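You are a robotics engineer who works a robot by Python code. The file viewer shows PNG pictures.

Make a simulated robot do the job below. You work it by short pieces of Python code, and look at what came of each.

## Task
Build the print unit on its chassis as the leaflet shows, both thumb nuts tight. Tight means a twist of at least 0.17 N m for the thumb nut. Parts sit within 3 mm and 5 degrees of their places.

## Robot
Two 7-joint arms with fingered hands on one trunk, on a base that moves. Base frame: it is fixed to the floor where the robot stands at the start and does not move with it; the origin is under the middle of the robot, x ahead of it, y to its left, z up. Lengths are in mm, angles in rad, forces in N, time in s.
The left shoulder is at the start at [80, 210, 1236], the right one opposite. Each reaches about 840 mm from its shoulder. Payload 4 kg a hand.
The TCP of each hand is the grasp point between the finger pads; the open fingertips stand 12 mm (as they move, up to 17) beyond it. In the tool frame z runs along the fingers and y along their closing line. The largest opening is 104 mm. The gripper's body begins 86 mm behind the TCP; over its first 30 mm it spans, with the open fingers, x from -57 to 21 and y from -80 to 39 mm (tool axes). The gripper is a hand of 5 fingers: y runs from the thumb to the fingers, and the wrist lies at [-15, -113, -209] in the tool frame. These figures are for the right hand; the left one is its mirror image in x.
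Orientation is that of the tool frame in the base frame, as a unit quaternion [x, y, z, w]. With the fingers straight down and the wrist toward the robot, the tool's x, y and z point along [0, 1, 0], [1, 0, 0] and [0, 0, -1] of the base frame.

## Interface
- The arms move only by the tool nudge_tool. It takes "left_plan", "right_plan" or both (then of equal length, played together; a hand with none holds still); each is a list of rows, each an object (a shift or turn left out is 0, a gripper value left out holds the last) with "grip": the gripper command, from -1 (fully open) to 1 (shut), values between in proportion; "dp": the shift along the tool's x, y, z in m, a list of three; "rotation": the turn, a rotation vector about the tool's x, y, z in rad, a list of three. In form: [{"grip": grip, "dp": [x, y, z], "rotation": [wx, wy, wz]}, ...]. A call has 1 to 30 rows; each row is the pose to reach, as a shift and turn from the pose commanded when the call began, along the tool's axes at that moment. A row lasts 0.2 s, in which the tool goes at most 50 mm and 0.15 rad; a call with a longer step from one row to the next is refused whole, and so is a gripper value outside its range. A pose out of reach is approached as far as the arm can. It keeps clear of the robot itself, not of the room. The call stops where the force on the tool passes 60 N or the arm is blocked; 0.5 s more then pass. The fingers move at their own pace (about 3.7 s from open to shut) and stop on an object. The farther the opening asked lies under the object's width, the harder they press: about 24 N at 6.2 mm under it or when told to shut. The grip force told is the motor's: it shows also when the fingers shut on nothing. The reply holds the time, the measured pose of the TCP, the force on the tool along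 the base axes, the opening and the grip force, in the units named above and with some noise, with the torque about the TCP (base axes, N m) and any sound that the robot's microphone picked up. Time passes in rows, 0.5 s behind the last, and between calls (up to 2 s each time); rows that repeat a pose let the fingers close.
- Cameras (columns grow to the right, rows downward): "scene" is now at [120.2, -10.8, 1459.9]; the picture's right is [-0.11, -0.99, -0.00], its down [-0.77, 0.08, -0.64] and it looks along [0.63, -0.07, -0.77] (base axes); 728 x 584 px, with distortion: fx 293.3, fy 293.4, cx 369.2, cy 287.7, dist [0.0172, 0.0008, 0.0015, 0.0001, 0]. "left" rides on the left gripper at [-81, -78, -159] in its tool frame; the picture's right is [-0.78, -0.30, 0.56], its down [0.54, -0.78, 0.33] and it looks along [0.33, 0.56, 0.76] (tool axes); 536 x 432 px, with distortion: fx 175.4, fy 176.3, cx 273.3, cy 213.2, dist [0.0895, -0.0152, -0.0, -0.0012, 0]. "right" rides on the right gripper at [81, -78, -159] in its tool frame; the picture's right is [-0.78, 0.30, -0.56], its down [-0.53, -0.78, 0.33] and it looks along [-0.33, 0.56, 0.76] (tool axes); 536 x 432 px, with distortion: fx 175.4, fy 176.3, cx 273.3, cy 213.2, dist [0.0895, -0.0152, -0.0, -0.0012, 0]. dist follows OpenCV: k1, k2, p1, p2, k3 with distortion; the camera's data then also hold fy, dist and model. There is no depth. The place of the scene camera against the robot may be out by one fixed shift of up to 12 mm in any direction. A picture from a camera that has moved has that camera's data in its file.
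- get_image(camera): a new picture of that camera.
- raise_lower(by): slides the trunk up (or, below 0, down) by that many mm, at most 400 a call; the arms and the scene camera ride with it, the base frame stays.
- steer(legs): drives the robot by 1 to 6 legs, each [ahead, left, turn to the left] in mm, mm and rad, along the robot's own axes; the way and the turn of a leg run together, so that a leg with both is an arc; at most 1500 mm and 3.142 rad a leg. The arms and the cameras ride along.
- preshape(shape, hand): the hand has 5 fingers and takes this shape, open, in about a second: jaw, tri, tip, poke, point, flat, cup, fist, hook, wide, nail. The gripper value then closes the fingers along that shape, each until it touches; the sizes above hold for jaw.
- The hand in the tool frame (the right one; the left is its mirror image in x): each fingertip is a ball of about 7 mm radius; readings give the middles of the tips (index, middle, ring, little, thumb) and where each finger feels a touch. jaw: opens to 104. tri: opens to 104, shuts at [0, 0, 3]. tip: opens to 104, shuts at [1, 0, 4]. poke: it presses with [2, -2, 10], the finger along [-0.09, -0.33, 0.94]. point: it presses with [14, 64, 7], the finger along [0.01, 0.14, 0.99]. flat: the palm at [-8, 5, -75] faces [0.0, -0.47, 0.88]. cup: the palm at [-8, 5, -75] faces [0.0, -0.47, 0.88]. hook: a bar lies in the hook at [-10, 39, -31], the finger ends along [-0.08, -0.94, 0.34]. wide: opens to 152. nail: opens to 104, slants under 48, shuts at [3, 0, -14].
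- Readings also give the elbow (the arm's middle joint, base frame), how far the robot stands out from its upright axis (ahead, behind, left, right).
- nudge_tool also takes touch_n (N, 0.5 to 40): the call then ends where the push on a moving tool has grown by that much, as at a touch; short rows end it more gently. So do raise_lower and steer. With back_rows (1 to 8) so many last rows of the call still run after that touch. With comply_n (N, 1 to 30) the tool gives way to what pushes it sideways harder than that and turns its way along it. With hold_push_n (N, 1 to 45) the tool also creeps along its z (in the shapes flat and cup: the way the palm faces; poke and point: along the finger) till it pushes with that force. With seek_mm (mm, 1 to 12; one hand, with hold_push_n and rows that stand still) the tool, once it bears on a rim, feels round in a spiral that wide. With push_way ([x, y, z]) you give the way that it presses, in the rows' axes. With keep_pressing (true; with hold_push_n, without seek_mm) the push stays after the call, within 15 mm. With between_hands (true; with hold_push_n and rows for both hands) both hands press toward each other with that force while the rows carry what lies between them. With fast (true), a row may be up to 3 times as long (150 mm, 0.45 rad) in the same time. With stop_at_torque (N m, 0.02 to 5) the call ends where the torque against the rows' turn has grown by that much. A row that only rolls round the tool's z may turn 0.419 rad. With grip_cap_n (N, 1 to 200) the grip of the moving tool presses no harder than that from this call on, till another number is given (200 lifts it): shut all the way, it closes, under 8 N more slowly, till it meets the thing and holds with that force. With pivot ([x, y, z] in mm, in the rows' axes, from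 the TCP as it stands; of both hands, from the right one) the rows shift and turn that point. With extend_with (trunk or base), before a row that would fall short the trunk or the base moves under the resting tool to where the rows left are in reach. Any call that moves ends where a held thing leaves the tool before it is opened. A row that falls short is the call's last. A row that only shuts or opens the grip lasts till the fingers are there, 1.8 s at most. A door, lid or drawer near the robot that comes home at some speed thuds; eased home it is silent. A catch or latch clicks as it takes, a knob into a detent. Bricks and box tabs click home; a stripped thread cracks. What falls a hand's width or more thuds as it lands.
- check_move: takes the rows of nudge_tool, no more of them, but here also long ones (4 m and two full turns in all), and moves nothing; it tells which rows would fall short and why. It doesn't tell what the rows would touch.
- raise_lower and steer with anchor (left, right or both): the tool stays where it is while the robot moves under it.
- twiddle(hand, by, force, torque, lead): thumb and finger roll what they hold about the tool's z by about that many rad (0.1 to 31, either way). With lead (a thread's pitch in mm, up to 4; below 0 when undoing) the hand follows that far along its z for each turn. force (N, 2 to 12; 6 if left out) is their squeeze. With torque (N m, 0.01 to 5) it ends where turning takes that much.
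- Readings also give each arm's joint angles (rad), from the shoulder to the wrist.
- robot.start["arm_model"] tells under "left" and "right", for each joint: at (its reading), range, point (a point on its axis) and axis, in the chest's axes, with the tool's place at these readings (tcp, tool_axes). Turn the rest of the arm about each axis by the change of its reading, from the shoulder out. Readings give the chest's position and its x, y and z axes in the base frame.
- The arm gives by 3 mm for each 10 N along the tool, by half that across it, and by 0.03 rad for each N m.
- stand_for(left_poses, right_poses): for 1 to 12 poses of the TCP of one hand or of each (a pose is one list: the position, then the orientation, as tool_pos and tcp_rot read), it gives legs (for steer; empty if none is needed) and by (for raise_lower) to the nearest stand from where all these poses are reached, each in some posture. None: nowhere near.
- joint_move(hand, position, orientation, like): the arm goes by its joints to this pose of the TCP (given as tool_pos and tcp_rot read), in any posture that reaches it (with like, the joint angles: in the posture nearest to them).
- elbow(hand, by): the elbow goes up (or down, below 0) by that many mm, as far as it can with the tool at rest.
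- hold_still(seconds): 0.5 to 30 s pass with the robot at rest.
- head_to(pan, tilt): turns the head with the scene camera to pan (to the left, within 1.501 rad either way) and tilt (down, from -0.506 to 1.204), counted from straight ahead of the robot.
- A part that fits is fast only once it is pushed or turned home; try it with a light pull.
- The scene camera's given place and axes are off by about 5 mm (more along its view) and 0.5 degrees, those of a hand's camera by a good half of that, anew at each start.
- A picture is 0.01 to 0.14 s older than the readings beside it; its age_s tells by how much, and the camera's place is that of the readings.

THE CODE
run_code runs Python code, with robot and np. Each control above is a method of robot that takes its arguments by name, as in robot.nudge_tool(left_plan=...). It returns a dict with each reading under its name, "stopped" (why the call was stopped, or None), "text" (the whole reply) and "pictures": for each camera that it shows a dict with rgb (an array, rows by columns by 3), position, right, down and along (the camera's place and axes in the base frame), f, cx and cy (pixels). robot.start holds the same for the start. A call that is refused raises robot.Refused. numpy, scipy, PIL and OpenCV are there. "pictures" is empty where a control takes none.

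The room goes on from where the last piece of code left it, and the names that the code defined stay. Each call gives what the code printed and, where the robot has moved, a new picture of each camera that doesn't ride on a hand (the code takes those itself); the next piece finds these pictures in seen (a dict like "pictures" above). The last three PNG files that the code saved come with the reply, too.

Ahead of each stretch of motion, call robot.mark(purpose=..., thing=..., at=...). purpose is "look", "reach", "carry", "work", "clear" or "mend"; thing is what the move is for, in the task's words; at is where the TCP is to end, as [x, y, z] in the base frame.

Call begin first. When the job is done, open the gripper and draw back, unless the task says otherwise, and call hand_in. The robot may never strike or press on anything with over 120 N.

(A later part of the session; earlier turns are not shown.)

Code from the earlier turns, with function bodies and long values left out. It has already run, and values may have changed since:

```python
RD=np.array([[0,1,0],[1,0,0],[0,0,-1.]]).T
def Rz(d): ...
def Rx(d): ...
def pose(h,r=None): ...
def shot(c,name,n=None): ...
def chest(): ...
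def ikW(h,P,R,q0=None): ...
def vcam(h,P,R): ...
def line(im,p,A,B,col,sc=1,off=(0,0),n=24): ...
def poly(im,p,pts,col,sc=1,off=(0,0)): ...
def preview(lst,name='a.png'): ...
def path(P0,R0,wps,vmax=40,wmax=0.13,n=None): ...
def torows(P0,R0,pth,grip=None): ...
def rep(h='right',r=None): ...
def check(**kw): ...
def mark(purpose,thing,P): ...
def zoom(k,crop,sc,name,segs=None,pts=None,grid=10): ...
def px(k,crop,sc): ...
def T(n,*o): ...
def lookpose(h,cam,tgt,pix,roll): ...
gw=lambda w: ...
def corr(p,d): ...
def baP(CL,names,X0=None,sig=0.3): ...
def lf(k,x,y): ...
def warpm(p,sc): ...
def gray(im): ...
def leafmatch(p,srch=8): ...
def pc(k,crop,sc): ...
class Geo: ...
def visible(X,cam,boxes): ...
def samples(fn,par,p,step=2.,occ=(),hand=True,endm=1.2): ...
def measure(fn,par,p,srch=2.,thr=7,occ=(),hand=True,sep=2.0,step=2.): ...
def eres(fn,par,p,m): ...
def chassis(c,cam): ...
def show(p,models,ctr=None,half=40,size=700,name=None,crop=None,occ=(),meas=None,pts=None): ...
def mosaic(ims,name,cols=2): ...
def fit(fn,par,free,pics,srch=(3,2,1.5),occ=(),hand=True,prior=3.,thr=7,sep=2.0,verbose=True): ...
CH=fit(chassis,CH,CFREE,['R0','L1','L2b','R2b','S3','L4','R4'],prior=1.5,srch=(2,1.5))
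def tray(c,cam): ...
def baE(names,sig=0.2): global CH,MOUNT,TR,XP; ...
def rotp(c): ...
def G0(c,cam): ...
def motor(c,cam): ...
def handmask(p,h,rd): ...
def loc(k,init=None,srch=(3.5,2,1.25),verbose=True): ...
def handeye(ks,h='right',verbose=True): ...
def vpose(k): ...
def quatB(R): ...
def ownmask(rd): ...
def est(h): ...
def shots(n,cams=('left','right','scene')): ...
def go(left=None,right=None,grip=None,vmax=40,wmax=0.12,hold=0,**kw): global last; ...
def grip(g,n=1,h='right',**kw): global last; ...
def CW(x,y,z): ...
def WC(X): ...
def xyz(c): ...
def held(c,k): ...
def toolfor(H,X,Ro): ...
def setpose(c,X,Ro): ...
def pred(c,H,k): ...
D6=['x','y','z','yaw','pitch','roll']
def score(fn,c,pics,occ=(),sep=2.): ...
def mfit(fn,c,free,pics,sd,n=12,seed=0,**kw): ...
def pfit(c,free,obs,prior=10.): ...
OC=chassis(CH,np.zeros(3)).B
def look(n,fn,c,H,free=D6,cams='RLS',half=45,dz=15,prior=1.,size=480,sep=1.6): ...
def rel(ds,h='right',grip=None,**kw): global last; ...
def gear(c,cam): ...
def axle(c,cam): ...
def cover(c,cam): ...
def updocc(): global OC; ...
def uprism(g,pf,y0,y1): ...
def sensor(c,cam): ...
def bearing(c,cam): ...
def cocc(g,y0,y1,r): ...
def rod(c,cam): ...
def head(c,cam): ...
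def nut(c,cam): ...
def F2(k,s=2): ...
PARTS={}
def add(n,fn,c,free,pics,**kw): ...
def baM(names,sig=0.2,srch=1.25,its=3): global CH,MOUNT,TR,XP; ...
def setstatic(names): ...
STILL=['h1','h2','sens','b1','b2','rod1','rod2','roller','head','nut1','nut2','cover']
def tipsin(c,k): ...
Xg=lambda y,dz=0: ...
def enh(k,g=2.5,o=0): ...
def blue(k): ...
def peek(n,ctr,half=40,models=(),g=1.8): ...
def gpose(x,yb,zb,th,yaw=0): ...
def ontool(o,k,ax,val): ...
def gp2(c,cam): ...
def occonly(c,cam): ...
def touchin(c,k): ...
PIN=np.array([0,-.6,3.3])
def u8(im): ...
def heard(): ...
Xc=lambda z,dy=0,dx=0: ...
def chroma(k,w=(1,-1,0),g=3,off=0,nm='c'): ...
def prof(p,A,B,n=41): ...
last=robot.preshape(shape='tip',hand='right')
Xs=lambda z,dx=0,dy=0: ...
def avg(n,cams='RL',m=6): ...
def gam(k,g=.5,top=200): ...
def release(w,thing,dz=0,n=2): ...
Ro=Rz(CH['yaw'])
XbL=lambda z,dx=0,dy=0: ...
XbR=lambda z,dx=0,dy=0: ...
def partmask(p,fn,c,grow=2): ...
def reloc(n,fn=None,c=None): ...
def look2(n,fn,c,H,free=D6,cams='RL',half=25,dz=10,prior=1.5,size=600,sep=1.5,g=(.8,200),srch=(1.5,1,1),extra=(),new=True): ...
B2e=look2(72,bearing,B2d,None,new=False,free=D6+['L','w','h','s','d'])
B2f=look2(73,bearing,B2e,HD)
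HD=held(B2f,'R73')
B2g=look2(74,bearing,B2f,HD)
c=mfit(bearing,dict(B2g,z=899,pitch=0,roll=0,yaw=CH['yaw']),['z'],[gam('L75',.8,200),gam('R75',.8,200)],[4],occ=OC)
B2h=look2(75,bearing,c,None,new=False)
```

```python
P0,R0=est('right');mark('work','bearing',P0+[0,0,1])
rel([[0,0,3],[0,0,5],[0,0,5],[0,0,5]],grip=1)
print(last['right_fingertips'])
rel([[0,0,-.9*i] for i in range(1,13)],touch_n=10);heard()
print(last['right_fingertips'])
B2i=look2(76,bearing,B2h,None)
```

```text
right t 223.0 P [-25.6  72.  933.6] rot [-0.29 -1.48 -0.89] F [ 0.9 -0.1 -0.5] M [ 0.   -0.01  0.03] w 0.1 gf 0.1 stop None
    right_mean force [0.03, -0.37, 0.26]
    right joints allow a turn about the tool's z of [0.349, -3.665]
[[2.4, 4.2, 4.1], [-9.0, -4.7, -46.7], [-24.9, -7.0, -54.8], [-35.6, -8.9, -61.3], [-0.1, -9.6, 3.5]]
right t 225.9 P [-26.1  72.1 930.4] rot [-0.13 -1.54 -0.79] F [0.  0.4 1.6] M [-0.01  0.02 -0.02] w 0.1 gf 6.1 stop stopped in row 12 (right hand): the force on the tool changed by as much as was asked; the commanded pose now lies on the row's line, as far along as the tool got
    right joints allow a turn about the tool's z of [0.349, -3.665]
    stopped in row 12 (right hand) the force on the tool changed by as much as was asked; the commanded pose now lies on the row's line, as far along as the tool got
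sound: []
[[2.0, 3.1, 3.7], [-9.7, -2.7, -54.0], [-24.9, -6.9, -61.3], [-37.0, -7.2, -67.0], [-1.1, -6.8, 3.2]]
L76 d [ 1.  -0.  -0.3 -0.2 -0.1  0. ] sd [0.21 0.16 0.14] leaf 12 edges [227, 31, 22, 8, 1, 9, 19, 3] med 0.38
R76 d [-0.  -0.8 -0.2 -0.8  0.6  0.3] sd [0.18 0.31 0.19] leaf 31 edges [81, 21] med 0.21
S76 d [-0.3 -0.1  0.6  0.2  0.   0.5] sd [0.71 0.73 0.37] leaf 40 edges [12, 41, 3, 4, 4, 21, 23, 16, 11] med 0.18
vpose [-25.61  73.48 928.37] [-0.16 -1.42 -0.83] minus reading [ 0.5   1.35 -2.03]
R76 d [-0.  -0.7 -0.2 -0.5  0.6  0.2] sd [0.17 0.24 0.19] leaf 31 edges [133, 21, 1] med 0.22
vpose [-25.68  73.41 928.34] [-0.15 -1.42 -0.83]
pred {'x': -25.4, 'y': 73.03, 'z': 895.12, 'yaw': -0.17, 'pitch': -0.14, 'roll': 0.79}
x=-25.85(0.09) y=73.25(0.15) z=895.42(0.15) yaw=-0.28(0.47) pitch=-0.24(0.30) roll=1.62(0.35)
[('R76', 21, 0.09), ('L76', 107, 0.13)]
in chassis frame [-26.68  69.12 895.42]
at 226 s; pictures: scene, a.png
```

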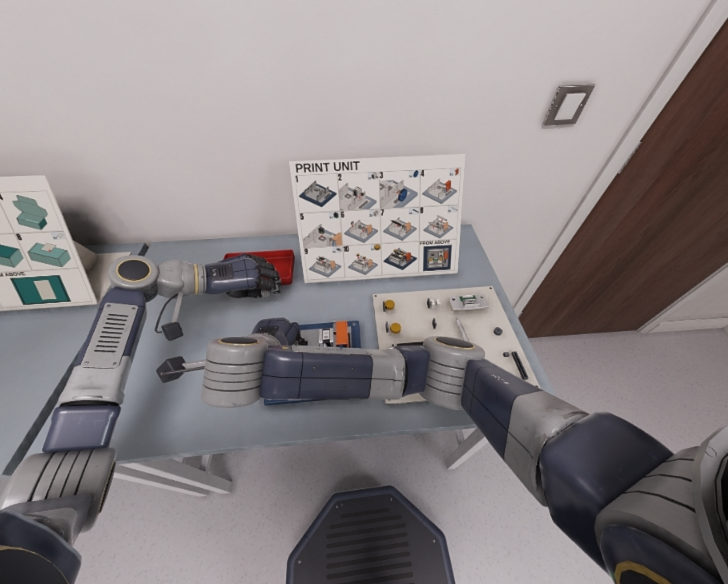

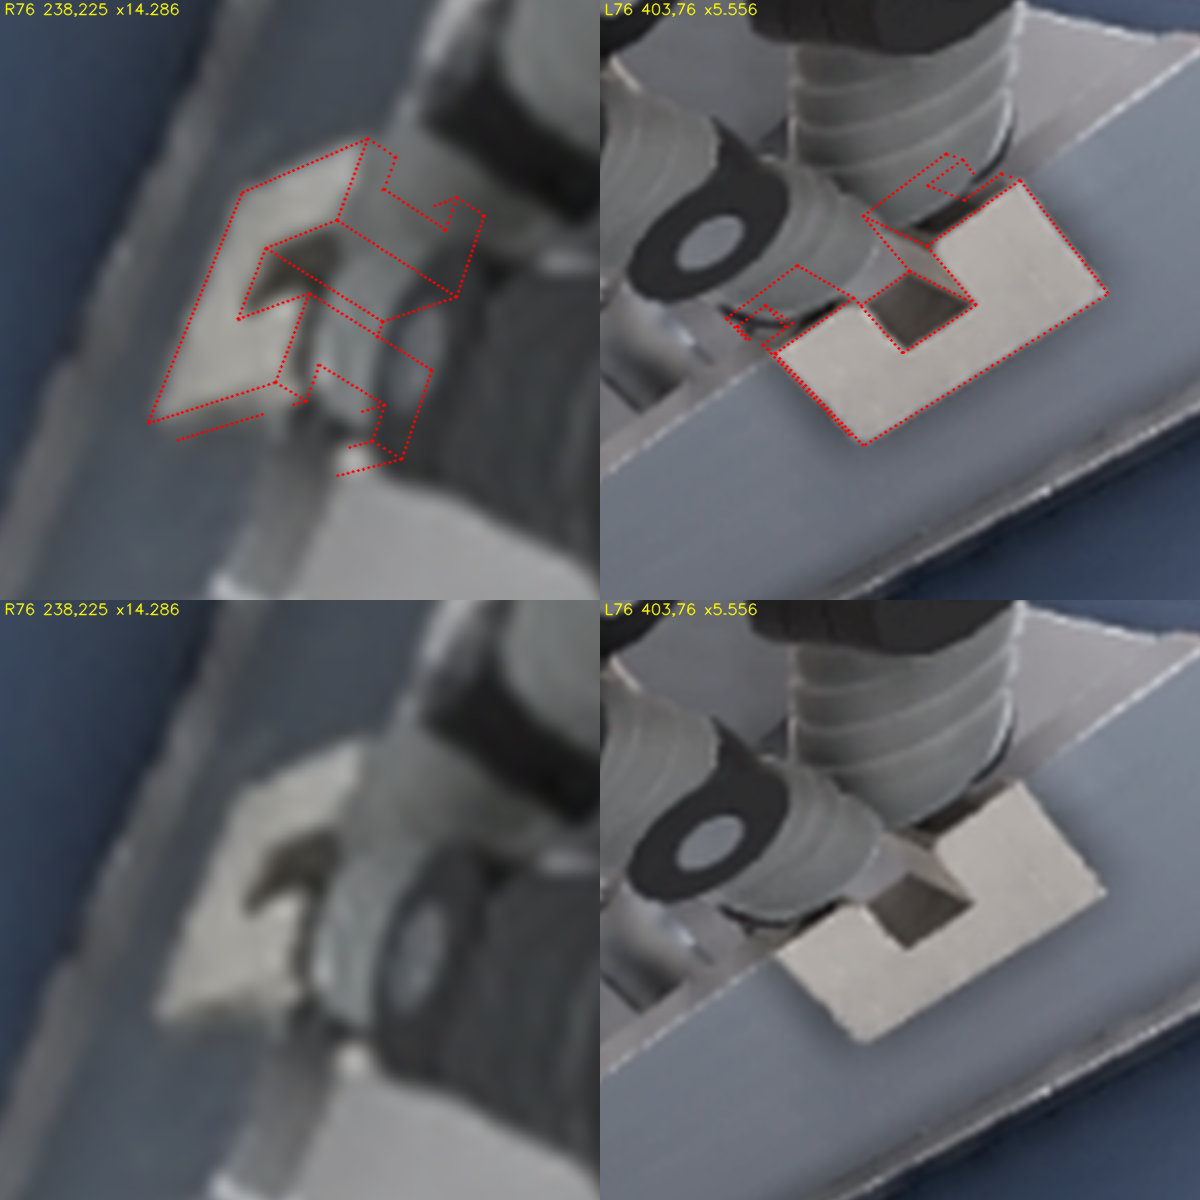

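```python
BL=dict(B2i,pitch=0,roll=0,yaw=CH['yaw']);PARTS['b2']=(bearing,B2i,D6)
B1=dict(PARTS['b1'][1],**{k:B2i[k] for k in('L','w','h','s','d')});B1['z']=864.9;STILL.remove('b1');setstatic(STILL)
Rb=Rz(B1['yaw']-90)@Rx(-14)@RD;Pg=xyz(B1)+[0,0,14]-Rb@PIN
P0,R0=est('right')
mark('reach','bearing',Pg)
wps=[(P0+[0,0,15],R0),(P0+[0,-15,38],R0),(np.array([30,-110,965.]),Rx(-5)@RD),(Pg+[0,15,58],Rb),(Pg+[0,0,22],Rb)]
go(right=wps,vmax=28,grip=gw(24),hold=1)
if last['stopped']:
    P0,R0=est('right');assert P0[2]>945;go(right=wps[2:],vmax=28,grip=gw(24),hold=1)
assert last['stopped'] is None
shots(77)
B1b=fit(bearing,B1,['x','y','z','yaw'],['R77','R39','L77','R69'],srch=(2,1.5,1),occ=OC,prior=1.)
mosaic([show(enh(k,1.2),[(bearing,B1b)],xyz(B1)+[0,0,10],30,480,occ=OC) for k in('R77','L77')]+[show(enh(k,1.5),[(bearing,B2i)],xyz(B2i),30,480,occ=OC) for k in('L77',)],'a.png',3)
```

```text
right t 230.3 P [ 114.  -284.5  905.5] rot [  2.66  -0.45 -13.92] F [0.5 0.2 0.1] M [-0.01 -0.    0.  ] w 21.0 gf 0.1 stop None
    right joints allow a turn about the tool's z of [1.222, -3.316]
L77 d [-0.4  0.2 -0.1  0.1  1.7  2.1] sd [0.19 0.1  0.12] leaf 12 edges [353, 58, 67, 8, 11, 14, 9, 18, 47] med 0.37
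R77 d [-1.7 -0.9  0.9 -0.5  3.8 -0.3] sd [0.19 0.15 0.05] leaf 11 edges [27, 15, 25, 53, 9, 28, 31] med 0.34
S77 d [-0.5  0.1  0.7  0.5  0.2  0.4] sd [0.59 0.69 0.29] leaf 39 edges [172, 38, 29, 4, 4, 52, 7, 18, 20] med 0.28
vpose [ 113.34 -283.53  903.56] [  2.53  -0.6  -13.94] minus reading [-0.7   0.95 -1.94]
x=111.43(0.14) y=-284.82(0.04) z=864.56(0.20) yaw=92.78(0.34)
[('R77', 35, 0.15), ('R39', 100, 0.16), ('L77', 3, 0.77), ('R69', 7, 0.09)]
at 230 s; pictures: scene, a.png
```

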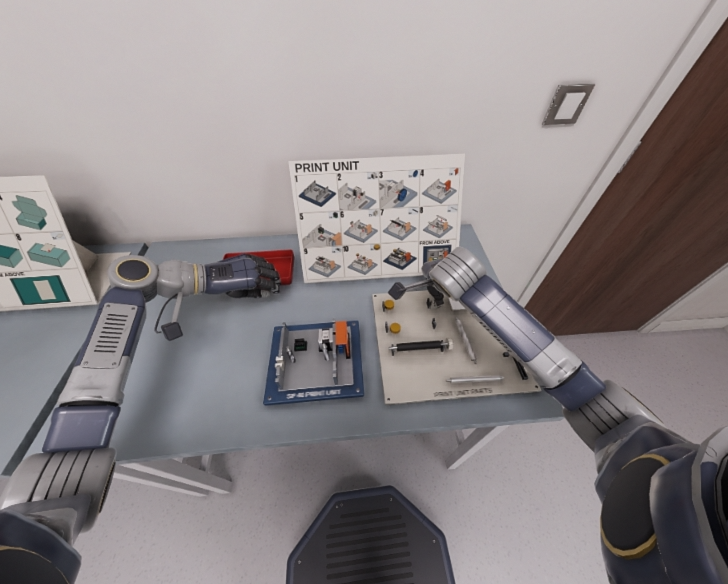

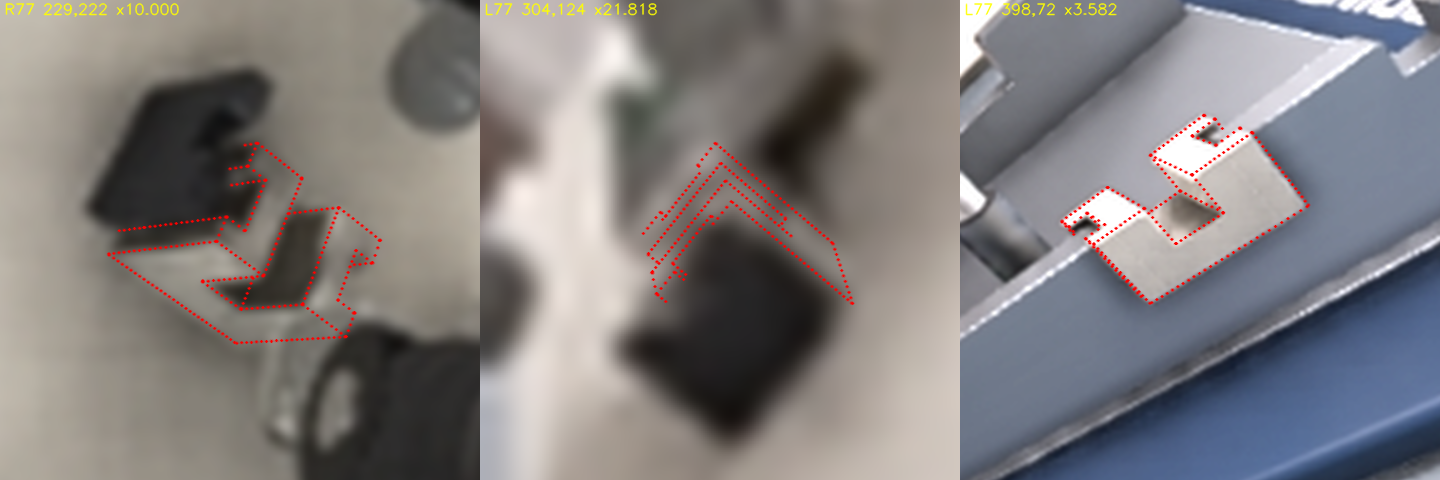

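```python
PIN2=np.array([.7,-.8,3.3])
Rb=Rz(B1b['yaw']-90)@Rx(-14)@RD;Pg=xyz(B1b)+[0,0,14]-Rb@PIN2
go(right=[(Pg+[0,0,16],Rb),(Pg,Rb)],vmax=6,hold=1,grip_cap_n=13)
assert last['stopped'] is None
shots(78);tipsin(B1b,'R78')
P,R=est('right');d=Pg-P;print('d',d)
assert np.abs(d).max()<3
if np.abs(d).max()>1.: rel([d,d])
grip(1,2)
B1c=look2(79,bearing,dict(B1b,pitch=0,roll=0),None,g=(1,200),free=D6,cams='R',prior=dict(x=1,y=1,z=.4,yaw=3,pitch=2,roll=3))
```

```text
right t 231.6 P [ 112.3 -286.   883. ] rot [  2.67  -0.42 -13.76] F [ 0.5 -0.4  0.3] M [ 0.01  0.01 -0.01] w 21.0 gf 0.0 stop None
    right joints allow a turn about the tool's z of [2.967, -3.316]
L78 d [-0.3  0.2 -0.2  0.1  1.7  2.1] sd [0.18 0.1  0.12] leaf 12 edges [353, 57, 65, 6, 11, 14, 5, 19, 47] med 0.39
R78 d [-1.5 -1.   0.1 -2.   2.4  0.5] sd [0.15 0.13 0.05] leaf 10 edges [27, 12, 20, 51, 19, 31, 38] med 0.37
S78 d [-0.5  0.3  0.7  0.7  0.3  0.4] sd [0.59 0.72 0.29] leaf 40 edges [172, 36, 29, 2, 5, 52, 18, 20] med 0.29
vpose [ 111.73 -284.87  881.81] [  2.52  -0.54 -13.91] minus reading [-0.53  1.12 -1.19]
tips in part frame [[-1.4, -17.5, 12.8], [-1.0, 20.1, 14.6]]
d [0.485 0.214 0.125]
right t 233.1 P [ 112.2 -285.5  883.4] rot [  2.66  -0.45 -13.92] F [-0.8 -0.3  1.8] M [0.02 0.01 0.  ] w 7.3 gf 13.3 stop None
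    right_mean force [-0.1, 0.05, 0.53]
    right_touch [[-0.2, 4.6, 5.2], None, None, None, [0.1, -7.8, 4.1]]
    right joints allow a turn about the tool's z of [2.967, -3.316]
[1.0, 7.6, 4.8] [0.1, -12.2, 3.5]
L79 d [-0.2  0.2 -0.1  0.1  1.7  1.9] sd [0.18 0.1  0.11] leaf 12 edges [360, 58, 65, 5, 11, 14, 5, 19, 47] med 0.4
R79 d [-1.8 -0.6  0.2 -1.5  2.5  0.7] sd [0.15 0.13 0.04] leaf 10 edges [27, 12, 16, 54, 19, 30, 35] med 0.36
S79 d [-0.5  0.2  0.8  0.6  0.2  0.5] sd [0.59 0.72 0.29] leaf 40 edges [170, 36, 29, 2, 5, 52, 18, 20] med 0.28
vpose [ 111.42 -284.56  881.97] [  2.52  -0.61 -13.93] minus reading [-0.77  0.94 -1.43]
R79 d [-1.7 -0.6  0.2 -1.4  2.2  0.5] sd [0.15 0.13 0.04] leaf 10 edges [27, 11, 25, 53, 18, 31, 31] med 0.34
vpose [ 111.44 -284.59  881.98] [  2.53  -0.6  -13.92]
pred {'x': 111.43, 'y': -284.82, 'z': 864.56, 'yaw': 92.78, 'pitch': 0.0, 'roll': 0.0}
x=111.15(0.68) y=-285.08(0.63) z=864.60(0.39) yaw=87.42(2.54) pitch=-0.36(1.79) roll=-0.29(1.96)
[('R79', 14, 0.19)]
in chassis frame [ 114.66 -287.51  864.6 ]
touch in part frame [[-0.4, -5.0, 12.4], [-1.0, 7.4, 13.4]]
at 233 s; pictures: scene, a.png
```

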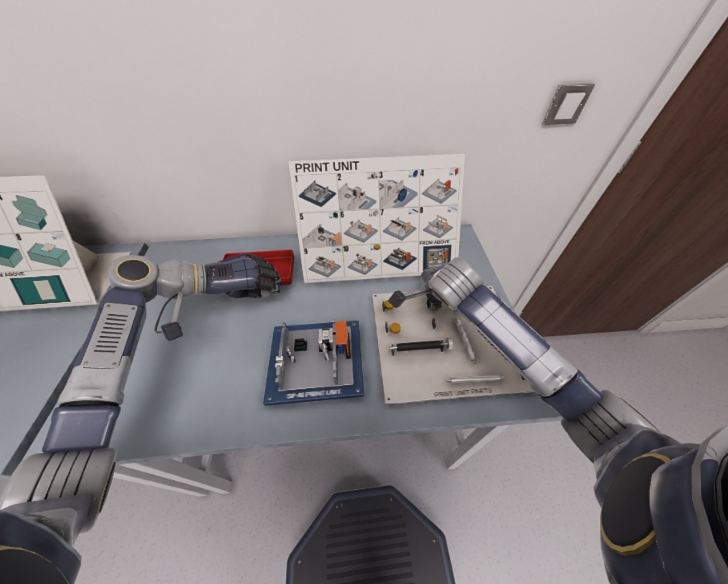

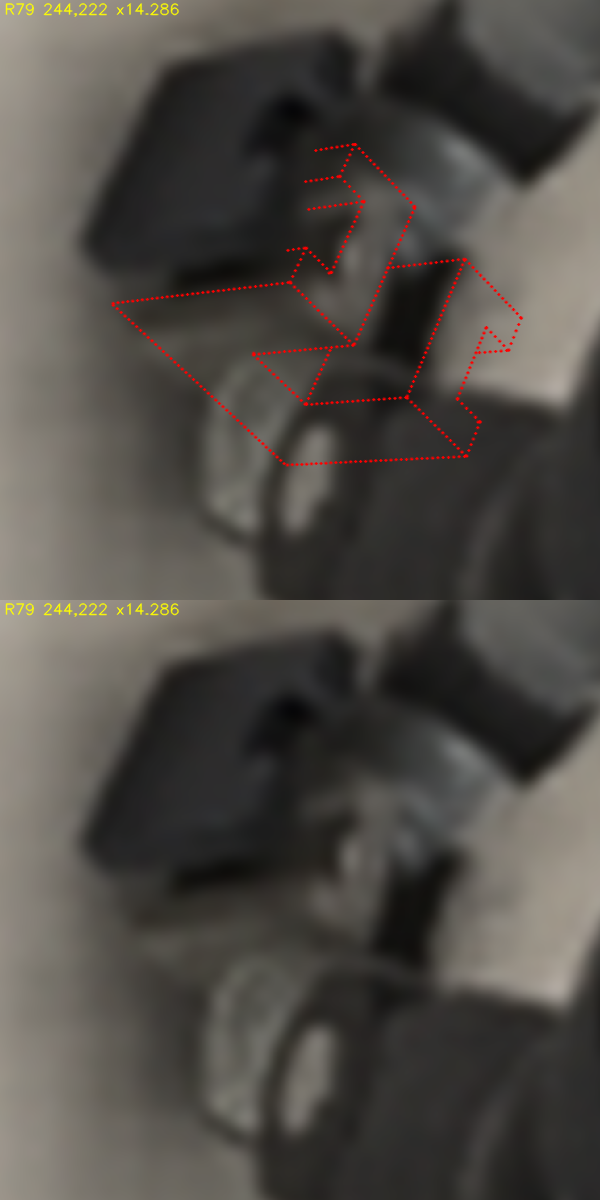

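```python
B1c=dict(B1c,yaw=91.);HD=held(B1c,'R79');Ro=Rz(CH['yaw']+180)
STILL.append('b2');setstatic(STILL)
P0,R0=est('right')
wps=[(P0+[0,-1,10],R0),(P0+[-2,-1,38],R0),toolfor(HD,CW(-42,-125,935),Rz(165)),toolfor(HD,XbR(931,-4,-6),Ro),toolfor(HD,XbR(917),Ro)]
check(right=wps)
mark('carry','bearing',toolfor(HD,XbR(895),Ro)[0])
go(right=wps,vmax=20,hold=1)
B1d=look2(80,bearing,B1c,HD,cams='RLS',srch=(2,1.25,1))
```

```text
every row is in reach
right fingertips at the last pose, as now bent (base frame): [[643.0, 102.0, 928.0], [634.0, 94.0, 987.0], [646.0, 86.0, 999.0], [654.0, 82.0, 1006.0], [637.0, 83.0, 930.0]]
right t 237.6 P [-28.  -38.4 934. ] rot [ 90.98 -14.42  -0.19] F [ 0.5  0.1 -0.4] M [-0.02 -0.01  0.01] w 7.4 gf 12.8 stop None
    right_touch [[1.5, 5.0, 4.1], None, None, None, [1.2, -8.2, 4.4]]
    right joints allow a turn about the tool's z of [2.094, -3.142]
L80 d [-0.3  0.1 -0.2 -0.8  1.4  2.4] sd [0.17 0.11 0.11] leaf 12 edges [339, 42, 64, 8, 11, 7, 9, 17, 48, 126] med 0.37
R80 d [-0.5  0.4 -0.3  2.2  1.5  1.9] sd [0.29 0.28 0.23] leaf 2 edges [100, 25, 32, 31, 27, 12] med 0.31
S80 d [-0.1 -0.1  0.8  0.2 -0.2  0.1] sd [0.62 0.73 0.31] leaf 40 edges [102, 19, 18, 11] med 0.21
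vpose [-27.48 -38.56 932.54] [ 91.01 -14.31   0.03] minus reading [ 0.53 -0.12 -1.46]
R80 d [-0.4  0.2 -0.3  1.9  1.2  1.6] sd [0.28 0.24 0.2 ] leaf 2 edges [140, 25, 32, 31, 27, 18, 17] med 0.33
vpose [-27.59 -38.48 932.57] [ 91.02 -14.31  -0.  ]
pred {'x': -26.99, 'y': -38.85, 'z': 915.19, 'yaw': 179.38, 'pitch': 0.02, 'roll': -0.07}
x=-27.90(0.13) y=-40.11(0.23) z=916.20(0.12) yaw=178.62(0.65) pitch=-1.25(0.53) roll=3.81(1.01)
[('R80', 35, 0.13), ('L80', 58, 0.18), ('S80', 16, 0.06)]
in chassis frame [-27.35 -44.25 916.2 ]
touch in part frame [[0.6, -5.8, 12.4], [-0.3, 7.4, 11.4]]
at 238 s; pictures: scene, a.png
```

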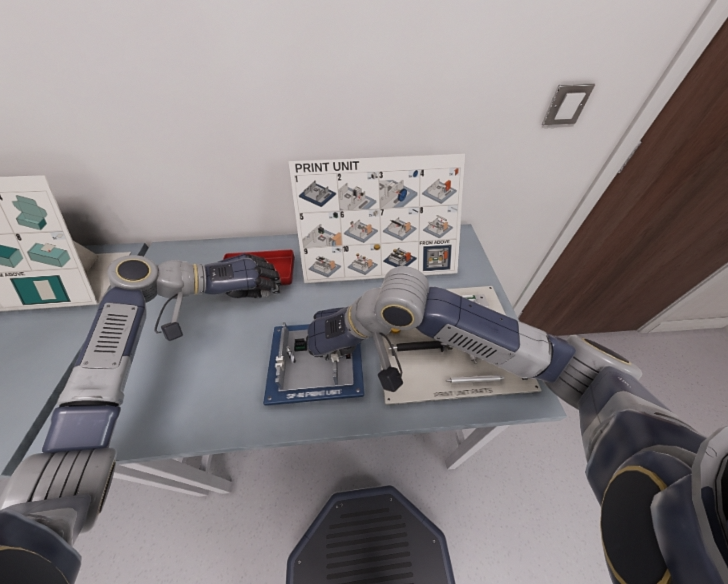

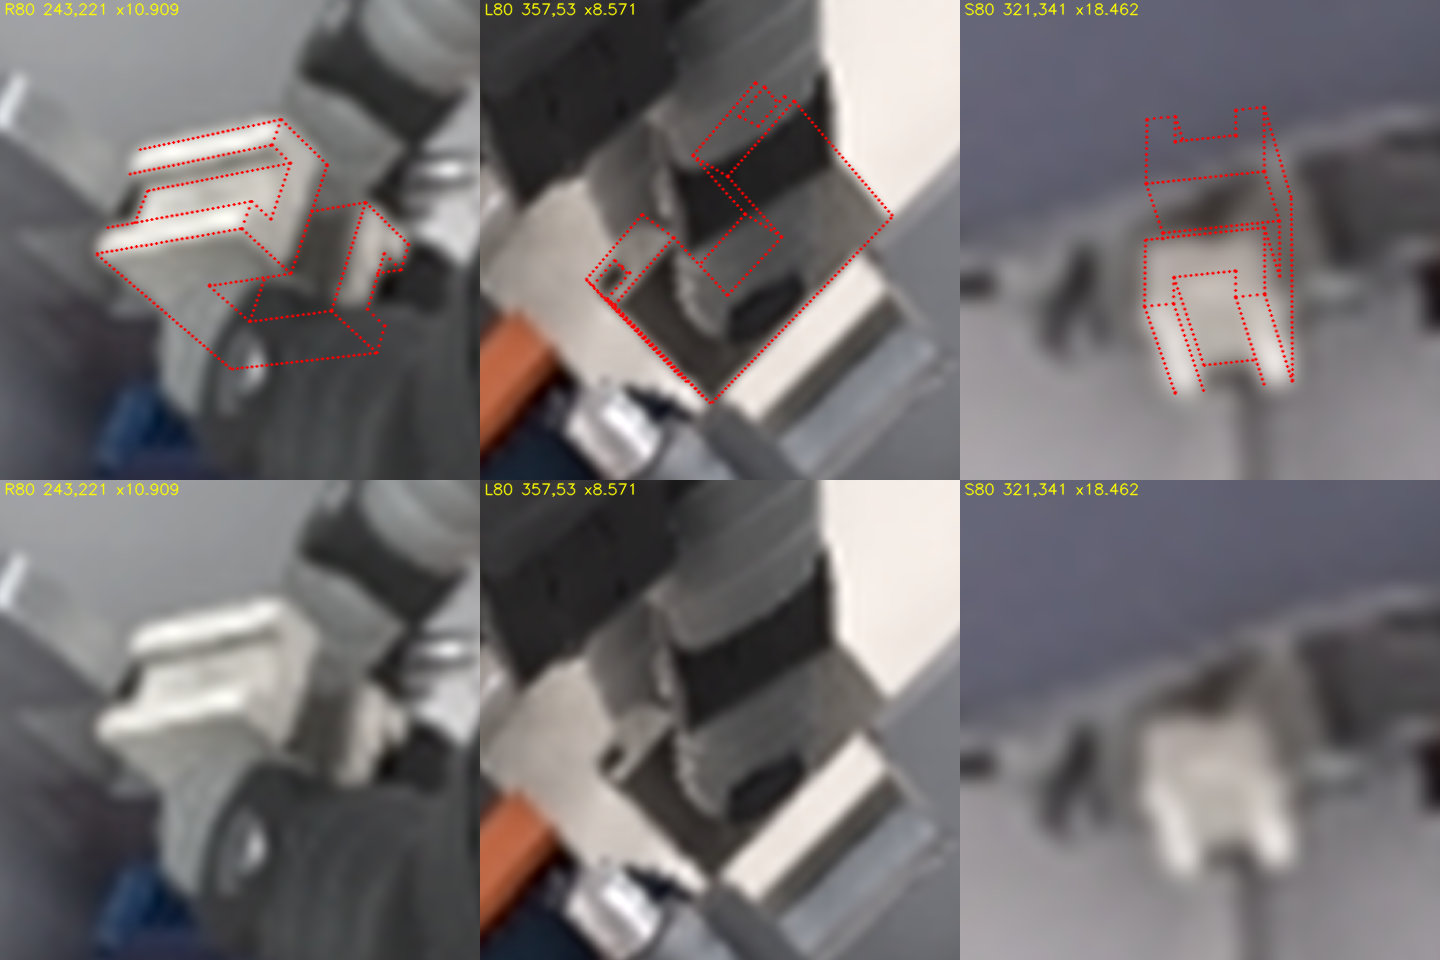

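```python
B1d=look2(80,bearing,B1d,None,cams='RLS',new=False,prior=3,srch=(1.25,1,1))
HD=held(B1d,'R80')
go(right=[toolfor(HD,XbR(915.3),Ro)],vmax=2,wmax=.03,hold=1)
B1e=look2(81,bearing,B1d,HD,cams='RLS',prior=2)
```

```text
R80 d [-0.4  0.2 -0.3  1.8  1.1  1.6] sd [0.28 0.24 0.2 ] leaf 2 edges [140, 25, 31, 30, 27, 18, 17] med 0.33
vpose [-27.55 -38.47 932.56] [ 91.01 -14.31  -0.01]
pred {'x': -27.9, 'y': -40.11, 'z': 916.2, 'yaw': 178.62, 'pitch': -1.25, 'roll': 3.81}
x=-27.92(0.12) y=-40.24(0.23) z=916.23(0.13) yaw=178.45(0.64) pitch=-1.39(0.50) roll=4.45(1.03)
[('R80', 34, 0.13), ('L80', 58, 0.15), ('S80', 16, 0.07)]
in chassis frame [-27.38 -44.38 916.23]
touch in part frame [[0.6, -5.8, 12.4], [-0.3, 7.3, 11.3]]
right t 238.8 P [-27.  -36.  934.4] rot [ 92.03 -15.91   4.37] F [ 0.8  0.1 -0.9] M [-0.01  0.02  0.  ] w 7.2 gf 13.2 stop None
    right_touch [[2.1, 3.9, 5.2], None, None, None, [-0.1, -7.9, 4.3]]
    right joints allow a turn about the tool's z of [2.269, -3.142]
L81 d [-0.3 -0.1 -0.3 -0.7  1.3  2.7] sd [0.17 0.1  0.11] leaf 12 edges [329, 43, 65, 8, 11, 14, 9, 19, 47, 126] med 0.38
R81 d [-1.5  1.   0.1  0.7  3.6  0.5] sd [0.28 0.24 0.2 ] leaf 2 edges [106, 25, 31, 22, 24, 11] med 0.37
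S81 d [-0.2 -0.2  0.7  0.2 -0.   0.2] sd [0.62 0.74 0.31] leaf 40 edges [102, 18, 6, 1, 11] med 0.21
vpose [-26.87 -36.67 932.89] [ 92.08 -15.97   4.49] minus reading [ 0.12 -0.64 -1.51]
R81 d [-1.4  0.8  0.1  0.2  3.3  0.8] sd [0.28 0.21 0.18] leaf 2 edges [178, 25, 31, 22, 25, 20, 18] med 0.37
vpose [-26.93 -36.59 933.  ] [ 92.05 -15.96   4.46]
pred {'x': -26.8, 'y': -37.16, 'z': 916.58, 'yaw': 179.44, 'pitch': 0.22, 'roll': 0.22}
x=-26.62(0.11) y=-37.02(0.25) z=916.42(0.13) yaw=178.23(0.57) pitch=0.16(0.46) roll=-0.51(1.06)
[('R81', 33, 0.16), ('L81', 57, 0.13), ('S81', 16, 0.18)]
in chassis frame [-26.12 -41.14 916.42]
touch in part frame [[1.1, -4.7, 11.2], [-1.5, 7.0, 12.0]]
at 239 s; pictures: scene, a.png
```

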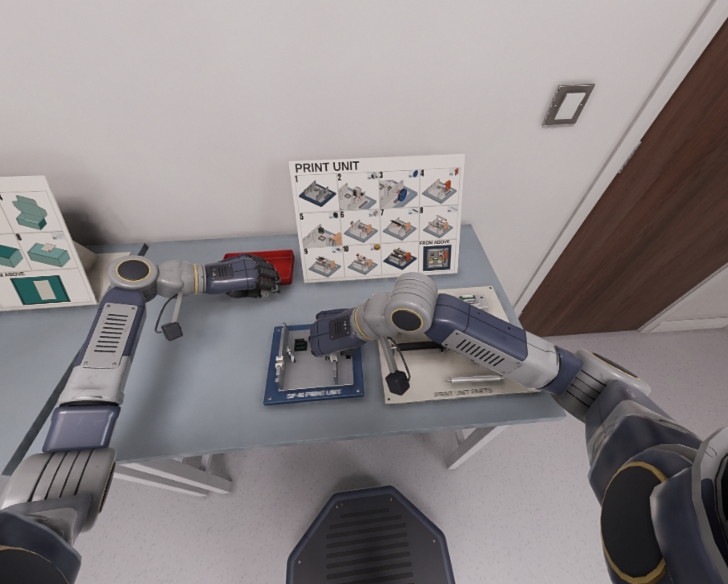

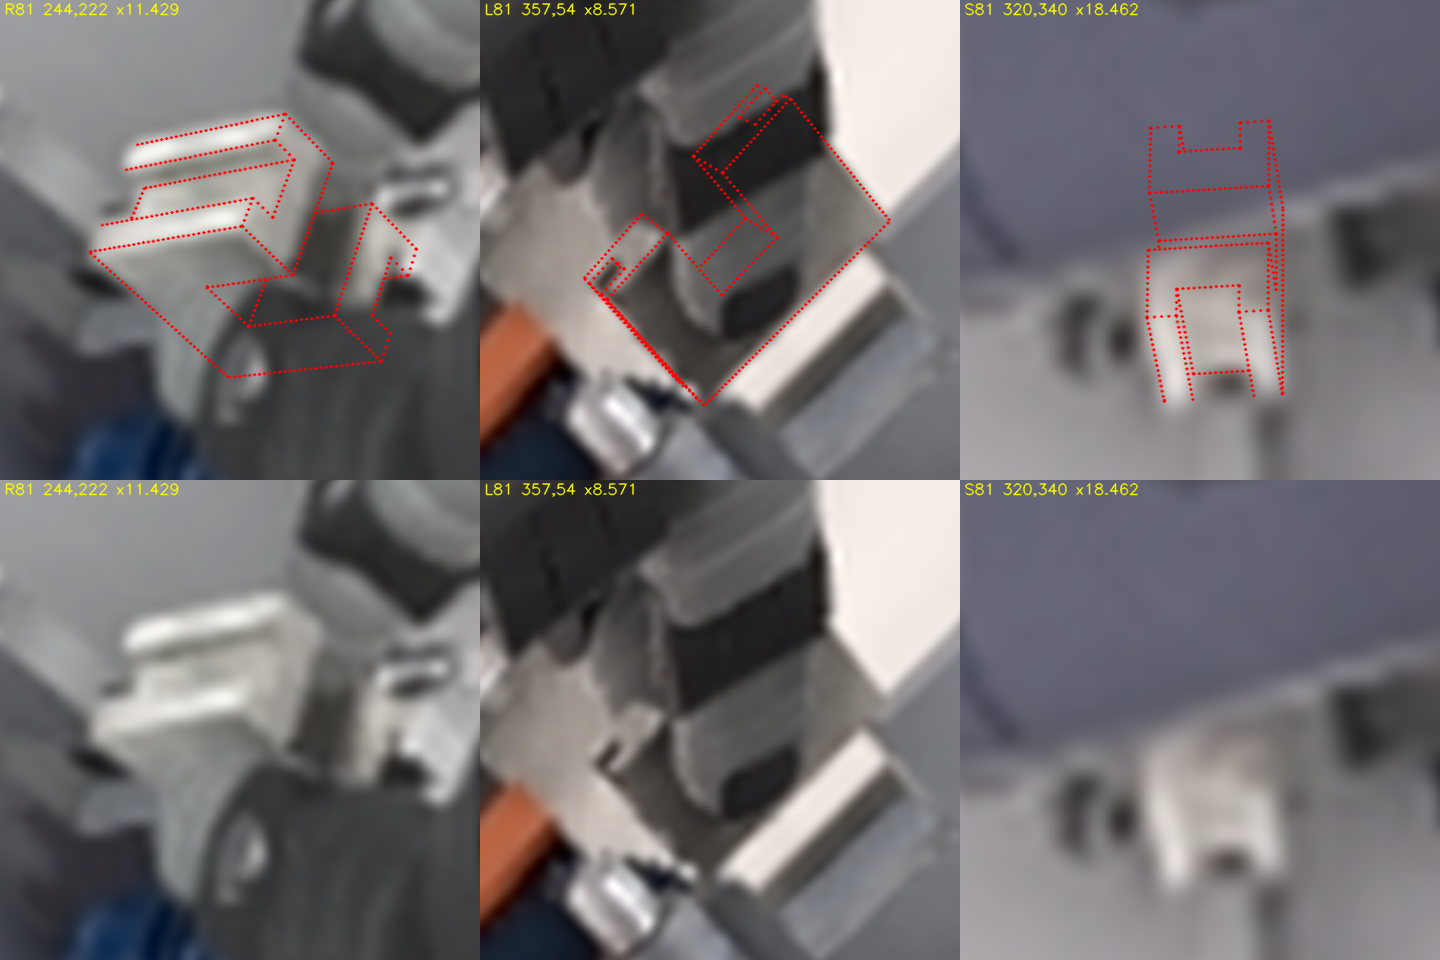

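```python
HD=held(dict(B1e,roll=0,yaw=178.5),'R81')
go(right=[toolfor(HD,XbR(914.5),Ro),toolfor(HD,XbR(895.5),Ro)],vmax=1.,wmax=.01,touch_n=3);heard()
B1f=look2(82,bearing,B1e,HD,cams='RLS',prior=2)
```

```text
right t 240.8 P [-28.8 -37.  929.8] rot [ 92.9  -15.83   4.72] F [0.  0.5 0.4] M [ 0.   -0.06 -0.01] w 6.7 gf 12.6 stop stopped in row 8 (right hand): the force on the tool changed by as much as was asked; the commanded pose now lies on the row's line, as far along as the tool got
    right_touch [[-0.2, 4.8, 4.9], None, None, None, [-0.4, -7.2, 4.6]]
    right joints allow a turn about the tool's z of [2.269, -3.142]
    stopped in row 8 (right hand) the force on the tool changed by as much as was asked; the commanded pose now lies on the row's line, as far along as the tool got
sound: []
L82 d [-0.2  0.3 -0.2 -0.8  1.5  1.6] sd [0.18 0.11 0.11] leaf 12 edges [342, 42, 64, 8, 10, 7, 8, 18, 48, 126] med 0.4
R82 d [-0.9  0.4 -0.6  3.9  2.5 -0.2] sd [0.29 0.27 0.22] leaf 2 edges [92, 25, 36, 18, 20, 7, 8] med 0.38
S82 d [-0.3 -0.2  0.9  0.1 -0.   0.2] sd [0.63 0.74 0.32] leaf 40 edges [106, 19, 6, 3, 11] med 0.24
vpose [-28.61 -36.7  928.68] [ 92.92 -15.8    4.95] minus reading [ 0.15  0.32 -1.12]
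R82 d [-0.7 -0.1 -0.7  2.8  1.4 -0.2] sd [0.28 0.25 0.21] leaf 2 edges [161, 25, 36, 17, 20, 27, 16] med 0.36
vpose [-28.83 -36.57 928.88] [ 92.88 -15.77   4.87]
pred {'x': -28.56, 'y': -36.93, 'z': 912.3, 'yaw': 179.31, 'pitch': 0.04, 'roll': -0.17}
x=-26.76(0.28) y=-36.66(0.33) z=912.38(0.18) yaw=182.46(1.38) pitch=6.75(1.06) roll=-1.76(1.12)
[('R82', 32, 0.16), ('L82', 30, 0.22), ('S82', 15, 0.25)]
in chassis frame [-26.26 -40.79 912.38]
touch in part frame [[-0.9, -5.7, 12.0], [-1.0, 6.3, 11.8]]
at 241 s; pictures: scene, a.png
```

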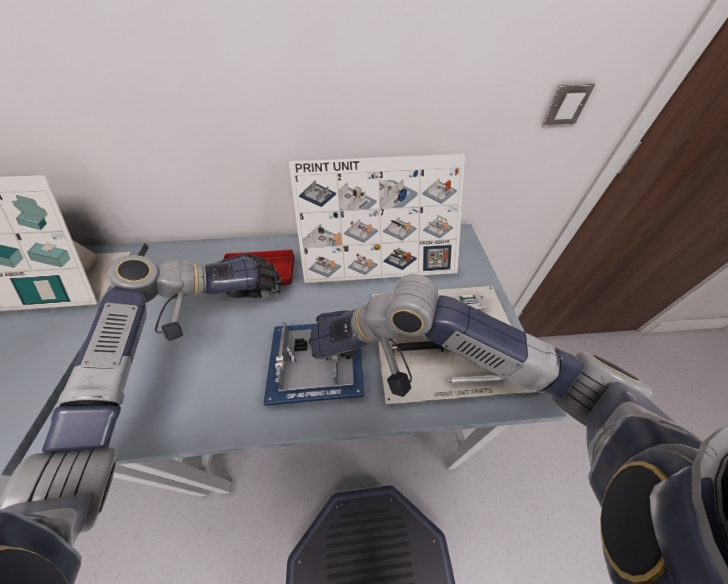

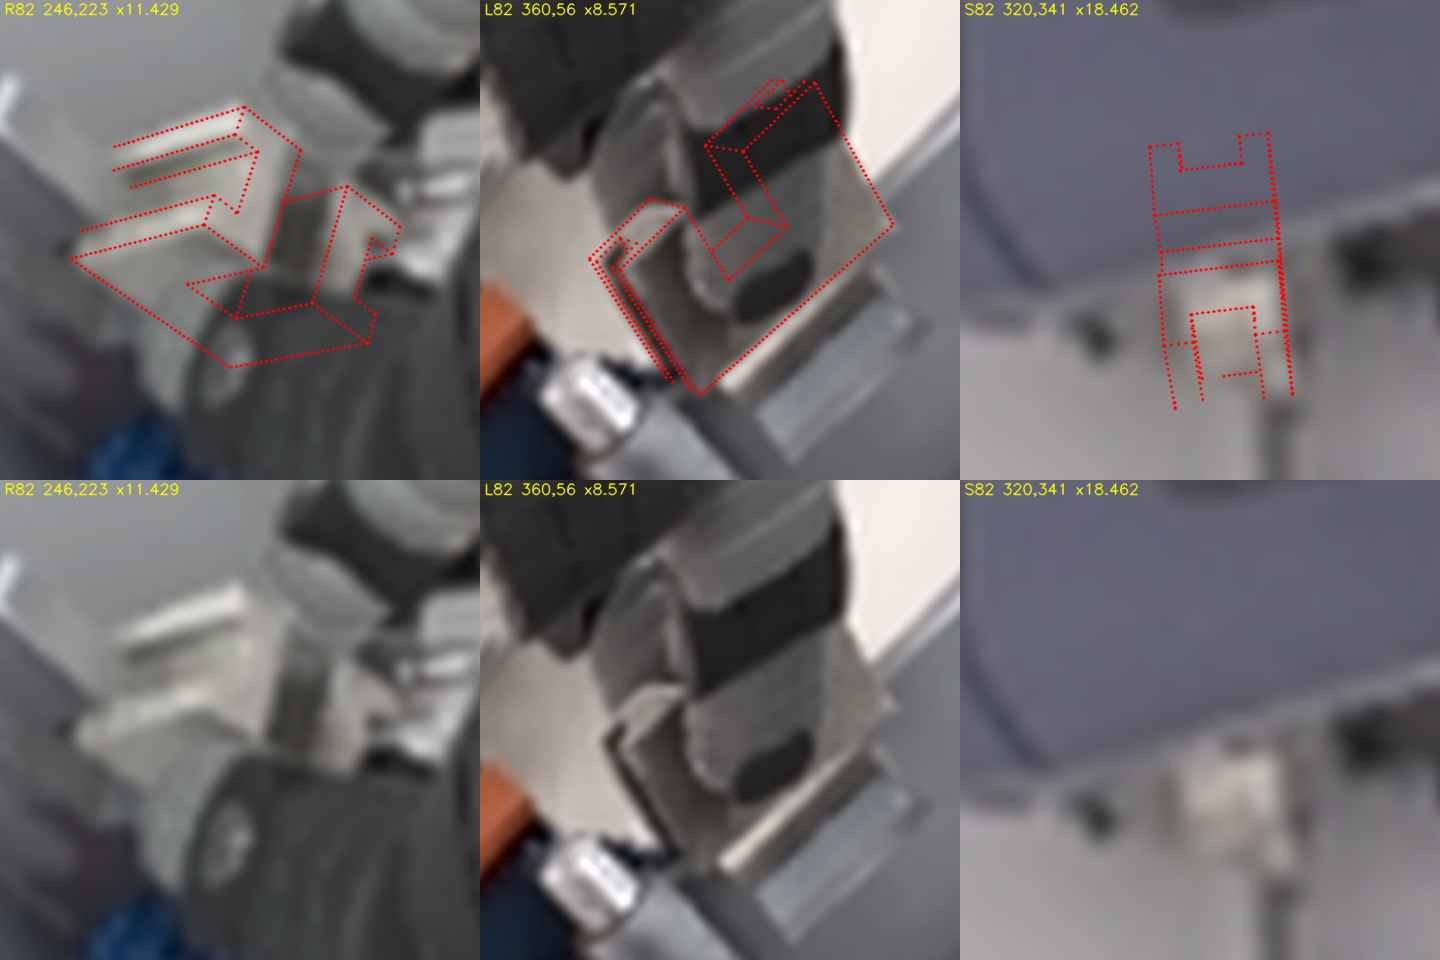

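```python
gs=[gam(k,.8,190) for k in('R82','L82')]
B1g=mfit(bearing,B1f,D6,gs,[.5,.5,.4,2,2,2],occ=OC,sep=1.5,n=10);print(WC(xyz(B1g)))
for e in(1,-1): print('end',e,WC(xyz(B1g)+rotp(B1g)@[e*8,0,0]).round(2),WC(xyz(B1g)+rotp(B1g)@[e*11,0,0]).round(2))
mosaic([show(k,ms,xyz(B1g)+[0,0,8],22,700,occ=OC) for ms in([(bearing,B1g),(chassis,CH)],[]) for k in gs],'a.png',2)
```

```text
47.9 [-26.83, -36.91, 912.27, 181.64, 6.66, -1.63]
47.8 [-26.89, -36.89, 912.33, 181.65, 6.54, -1.85]
47.1 [-26.89, -36.91, 912.32, 181.62, 6.53, -1.74]
x=-26.88(0.16) y=-36.89(0.27) z=912.33(0.15) yaw=181.69(0.75) pitch=6.59(0.70) roll=-1.73(1.09)
[('R82', 30, 0.25), ('L82', 48, 0.23)]
[-26.372 -41.014 912.334]
end 1 [-34.31 -41.34 911.42] [-37.29 -41.47 911.07]
end -1 [-18.43 -40.68 913.25] [-15.45 -40.56 913.6 ]
at 241 s; pictures: a.png
```

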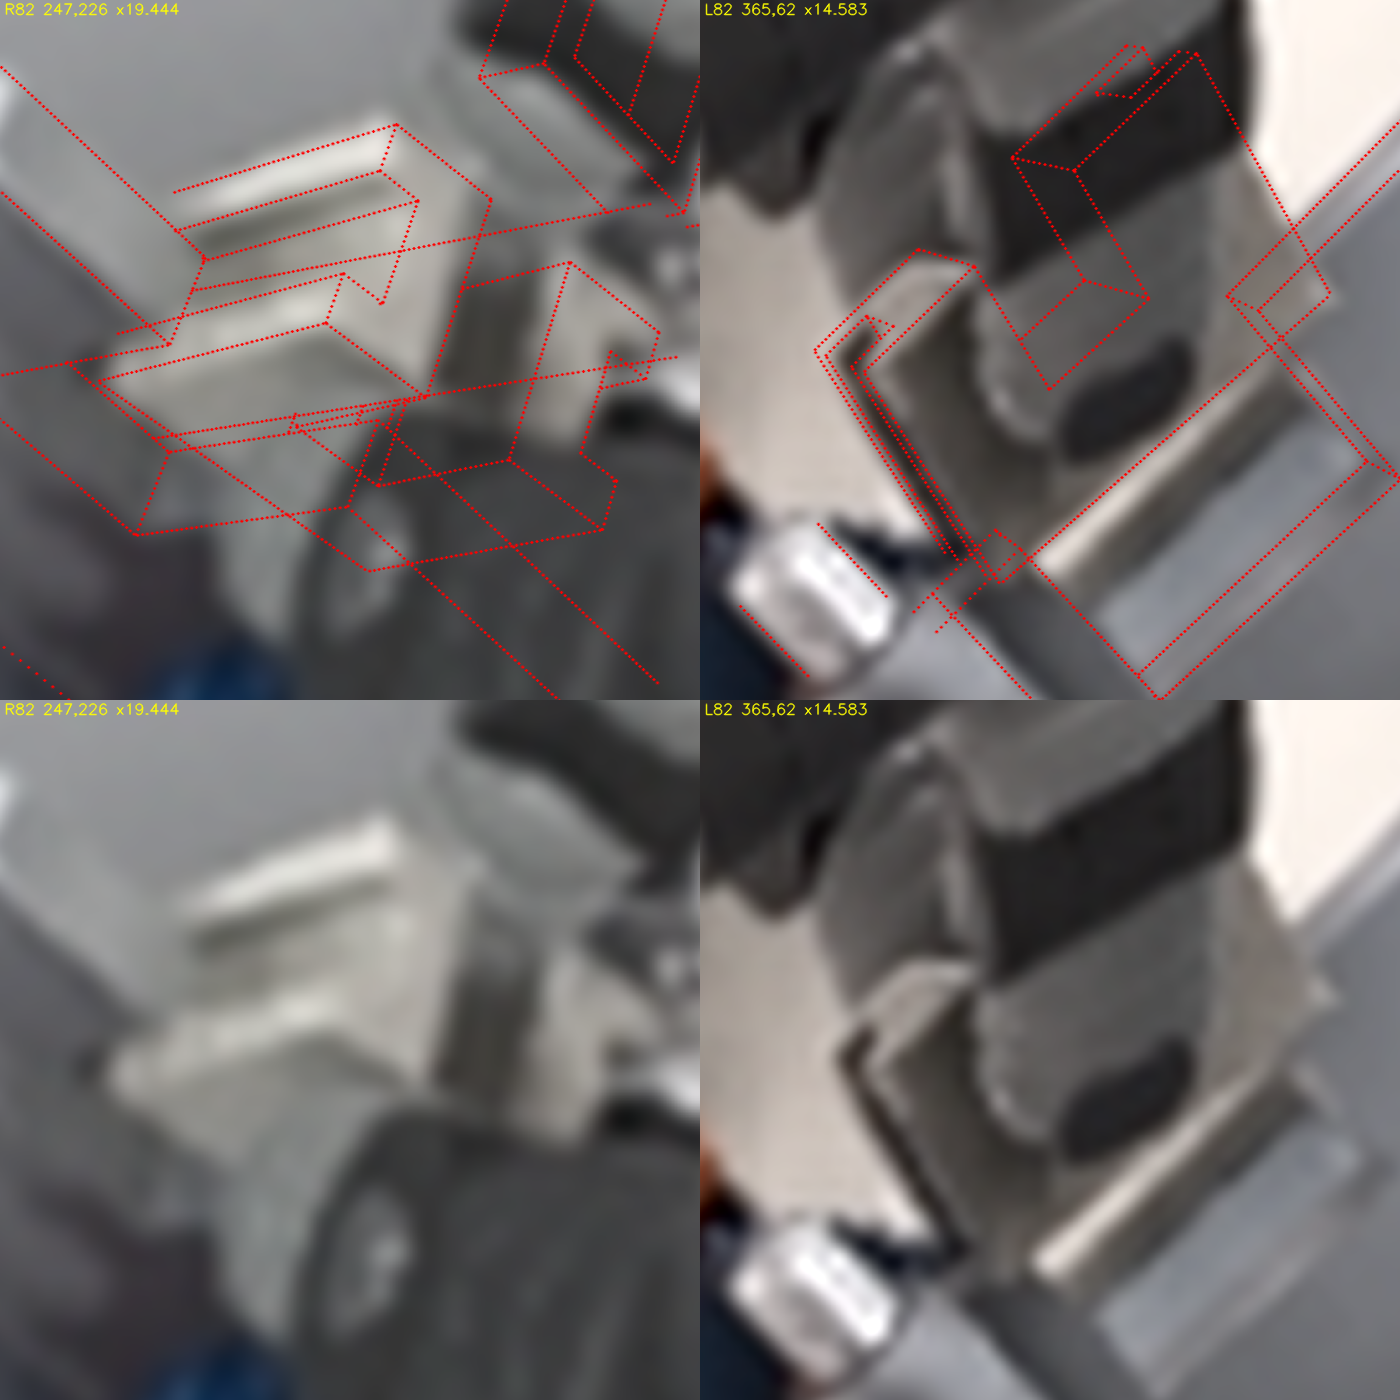

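```python
HD=held(B1g,'R82')
def bp(z,pitch,yaw=179.1,roll=-1.,dy=-.1):
    c=dict(B1g,yaw=yaw,pitch=pitch,roll=roll);return toolfor(HD,XbR(z,0,dy),rotp(c))
w1=bp(912.5,6.);w2=bp(910.5,3.);w3=bp(906,3.);w3=(w3[0]+[.6,0,0],w3[1])
go(right=[w1,w2,w3],vmax=.8,wmax=.016,touch_n=3);heard()
B1h=look2(83,bearing,B1g,HD,cams='RL',prior=3,srch=(2,1.25,1))
```

```text
right t 243.8 P [-26.3 -37.  923.7] rot [ 89.74 -12.26   3.25] F [ 0.2  1.  -0.3] M [0.02 0.05 0.01] w 6.8 gf 13.3 stop None
    right_touch [[0.9, 4.9, 5.3], None, None, None, [-0.2, -7.4, 4.3]]
    right joints allow a turn about the tool's z of [2.094, -3.142]
sound: []
L83 d [-0.2 -0.  -0.3 -0.8  1.2  2.5] sd [0.18 0.11 0.11] leaf 12 edges [333, 40, 65, 8, 10, 9, 20, 36, 127] med 0.38
R83 d [-1.1  0.6  0.4  3.6  4.   1.2] sd [0.33 0.27 0.19] leaf 1 edges [82, 25, 32, 20, 24, 7, 14] med 0.35
S83 d [-0.2 -0.2  0.7  0.2 -0.1  0.2] sd [0.62 0.73 0.31] leaf 40 edges [103, 23, 14, 11] med 0.24
vpose [-26.64 -37.46 922.44] [ 89.87 -12.4    3.43] minus reading [-0.31 -0.5  -1.26]
R83 d [-0.7  0.1  0.5  2.   2.3  1.2] sd [0.41 0.27 0.19] leaf 0 edges [141, 25, 33, 19, 23, 17, 19] med 0.37
vpose [-26.72 -37.25 922.51] [ 89.83 -12.35   3.31]
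pred {'x': -25.84, 'y': -37.88, 'z': 905.88, 'yaw': 179.04, 'pitch': 2.96, 'roll': -0.93}
x=-26.14(0.21) y=-37.47(0.28) z=905.69(0.13) yaw=179.97(0.69) pitch=1.00(0.77) roll=0.92(1.03)
[('R83', 30, 0.09), ('L83', 36, 0.16)]
in chassis frame [-25.62 -41.58 905.69]
touch in part frame [[0.1, -5.2, 11.8], [-0.7, 7.1, 12.1]]
at 244 s; pictures: scene, a.png
```

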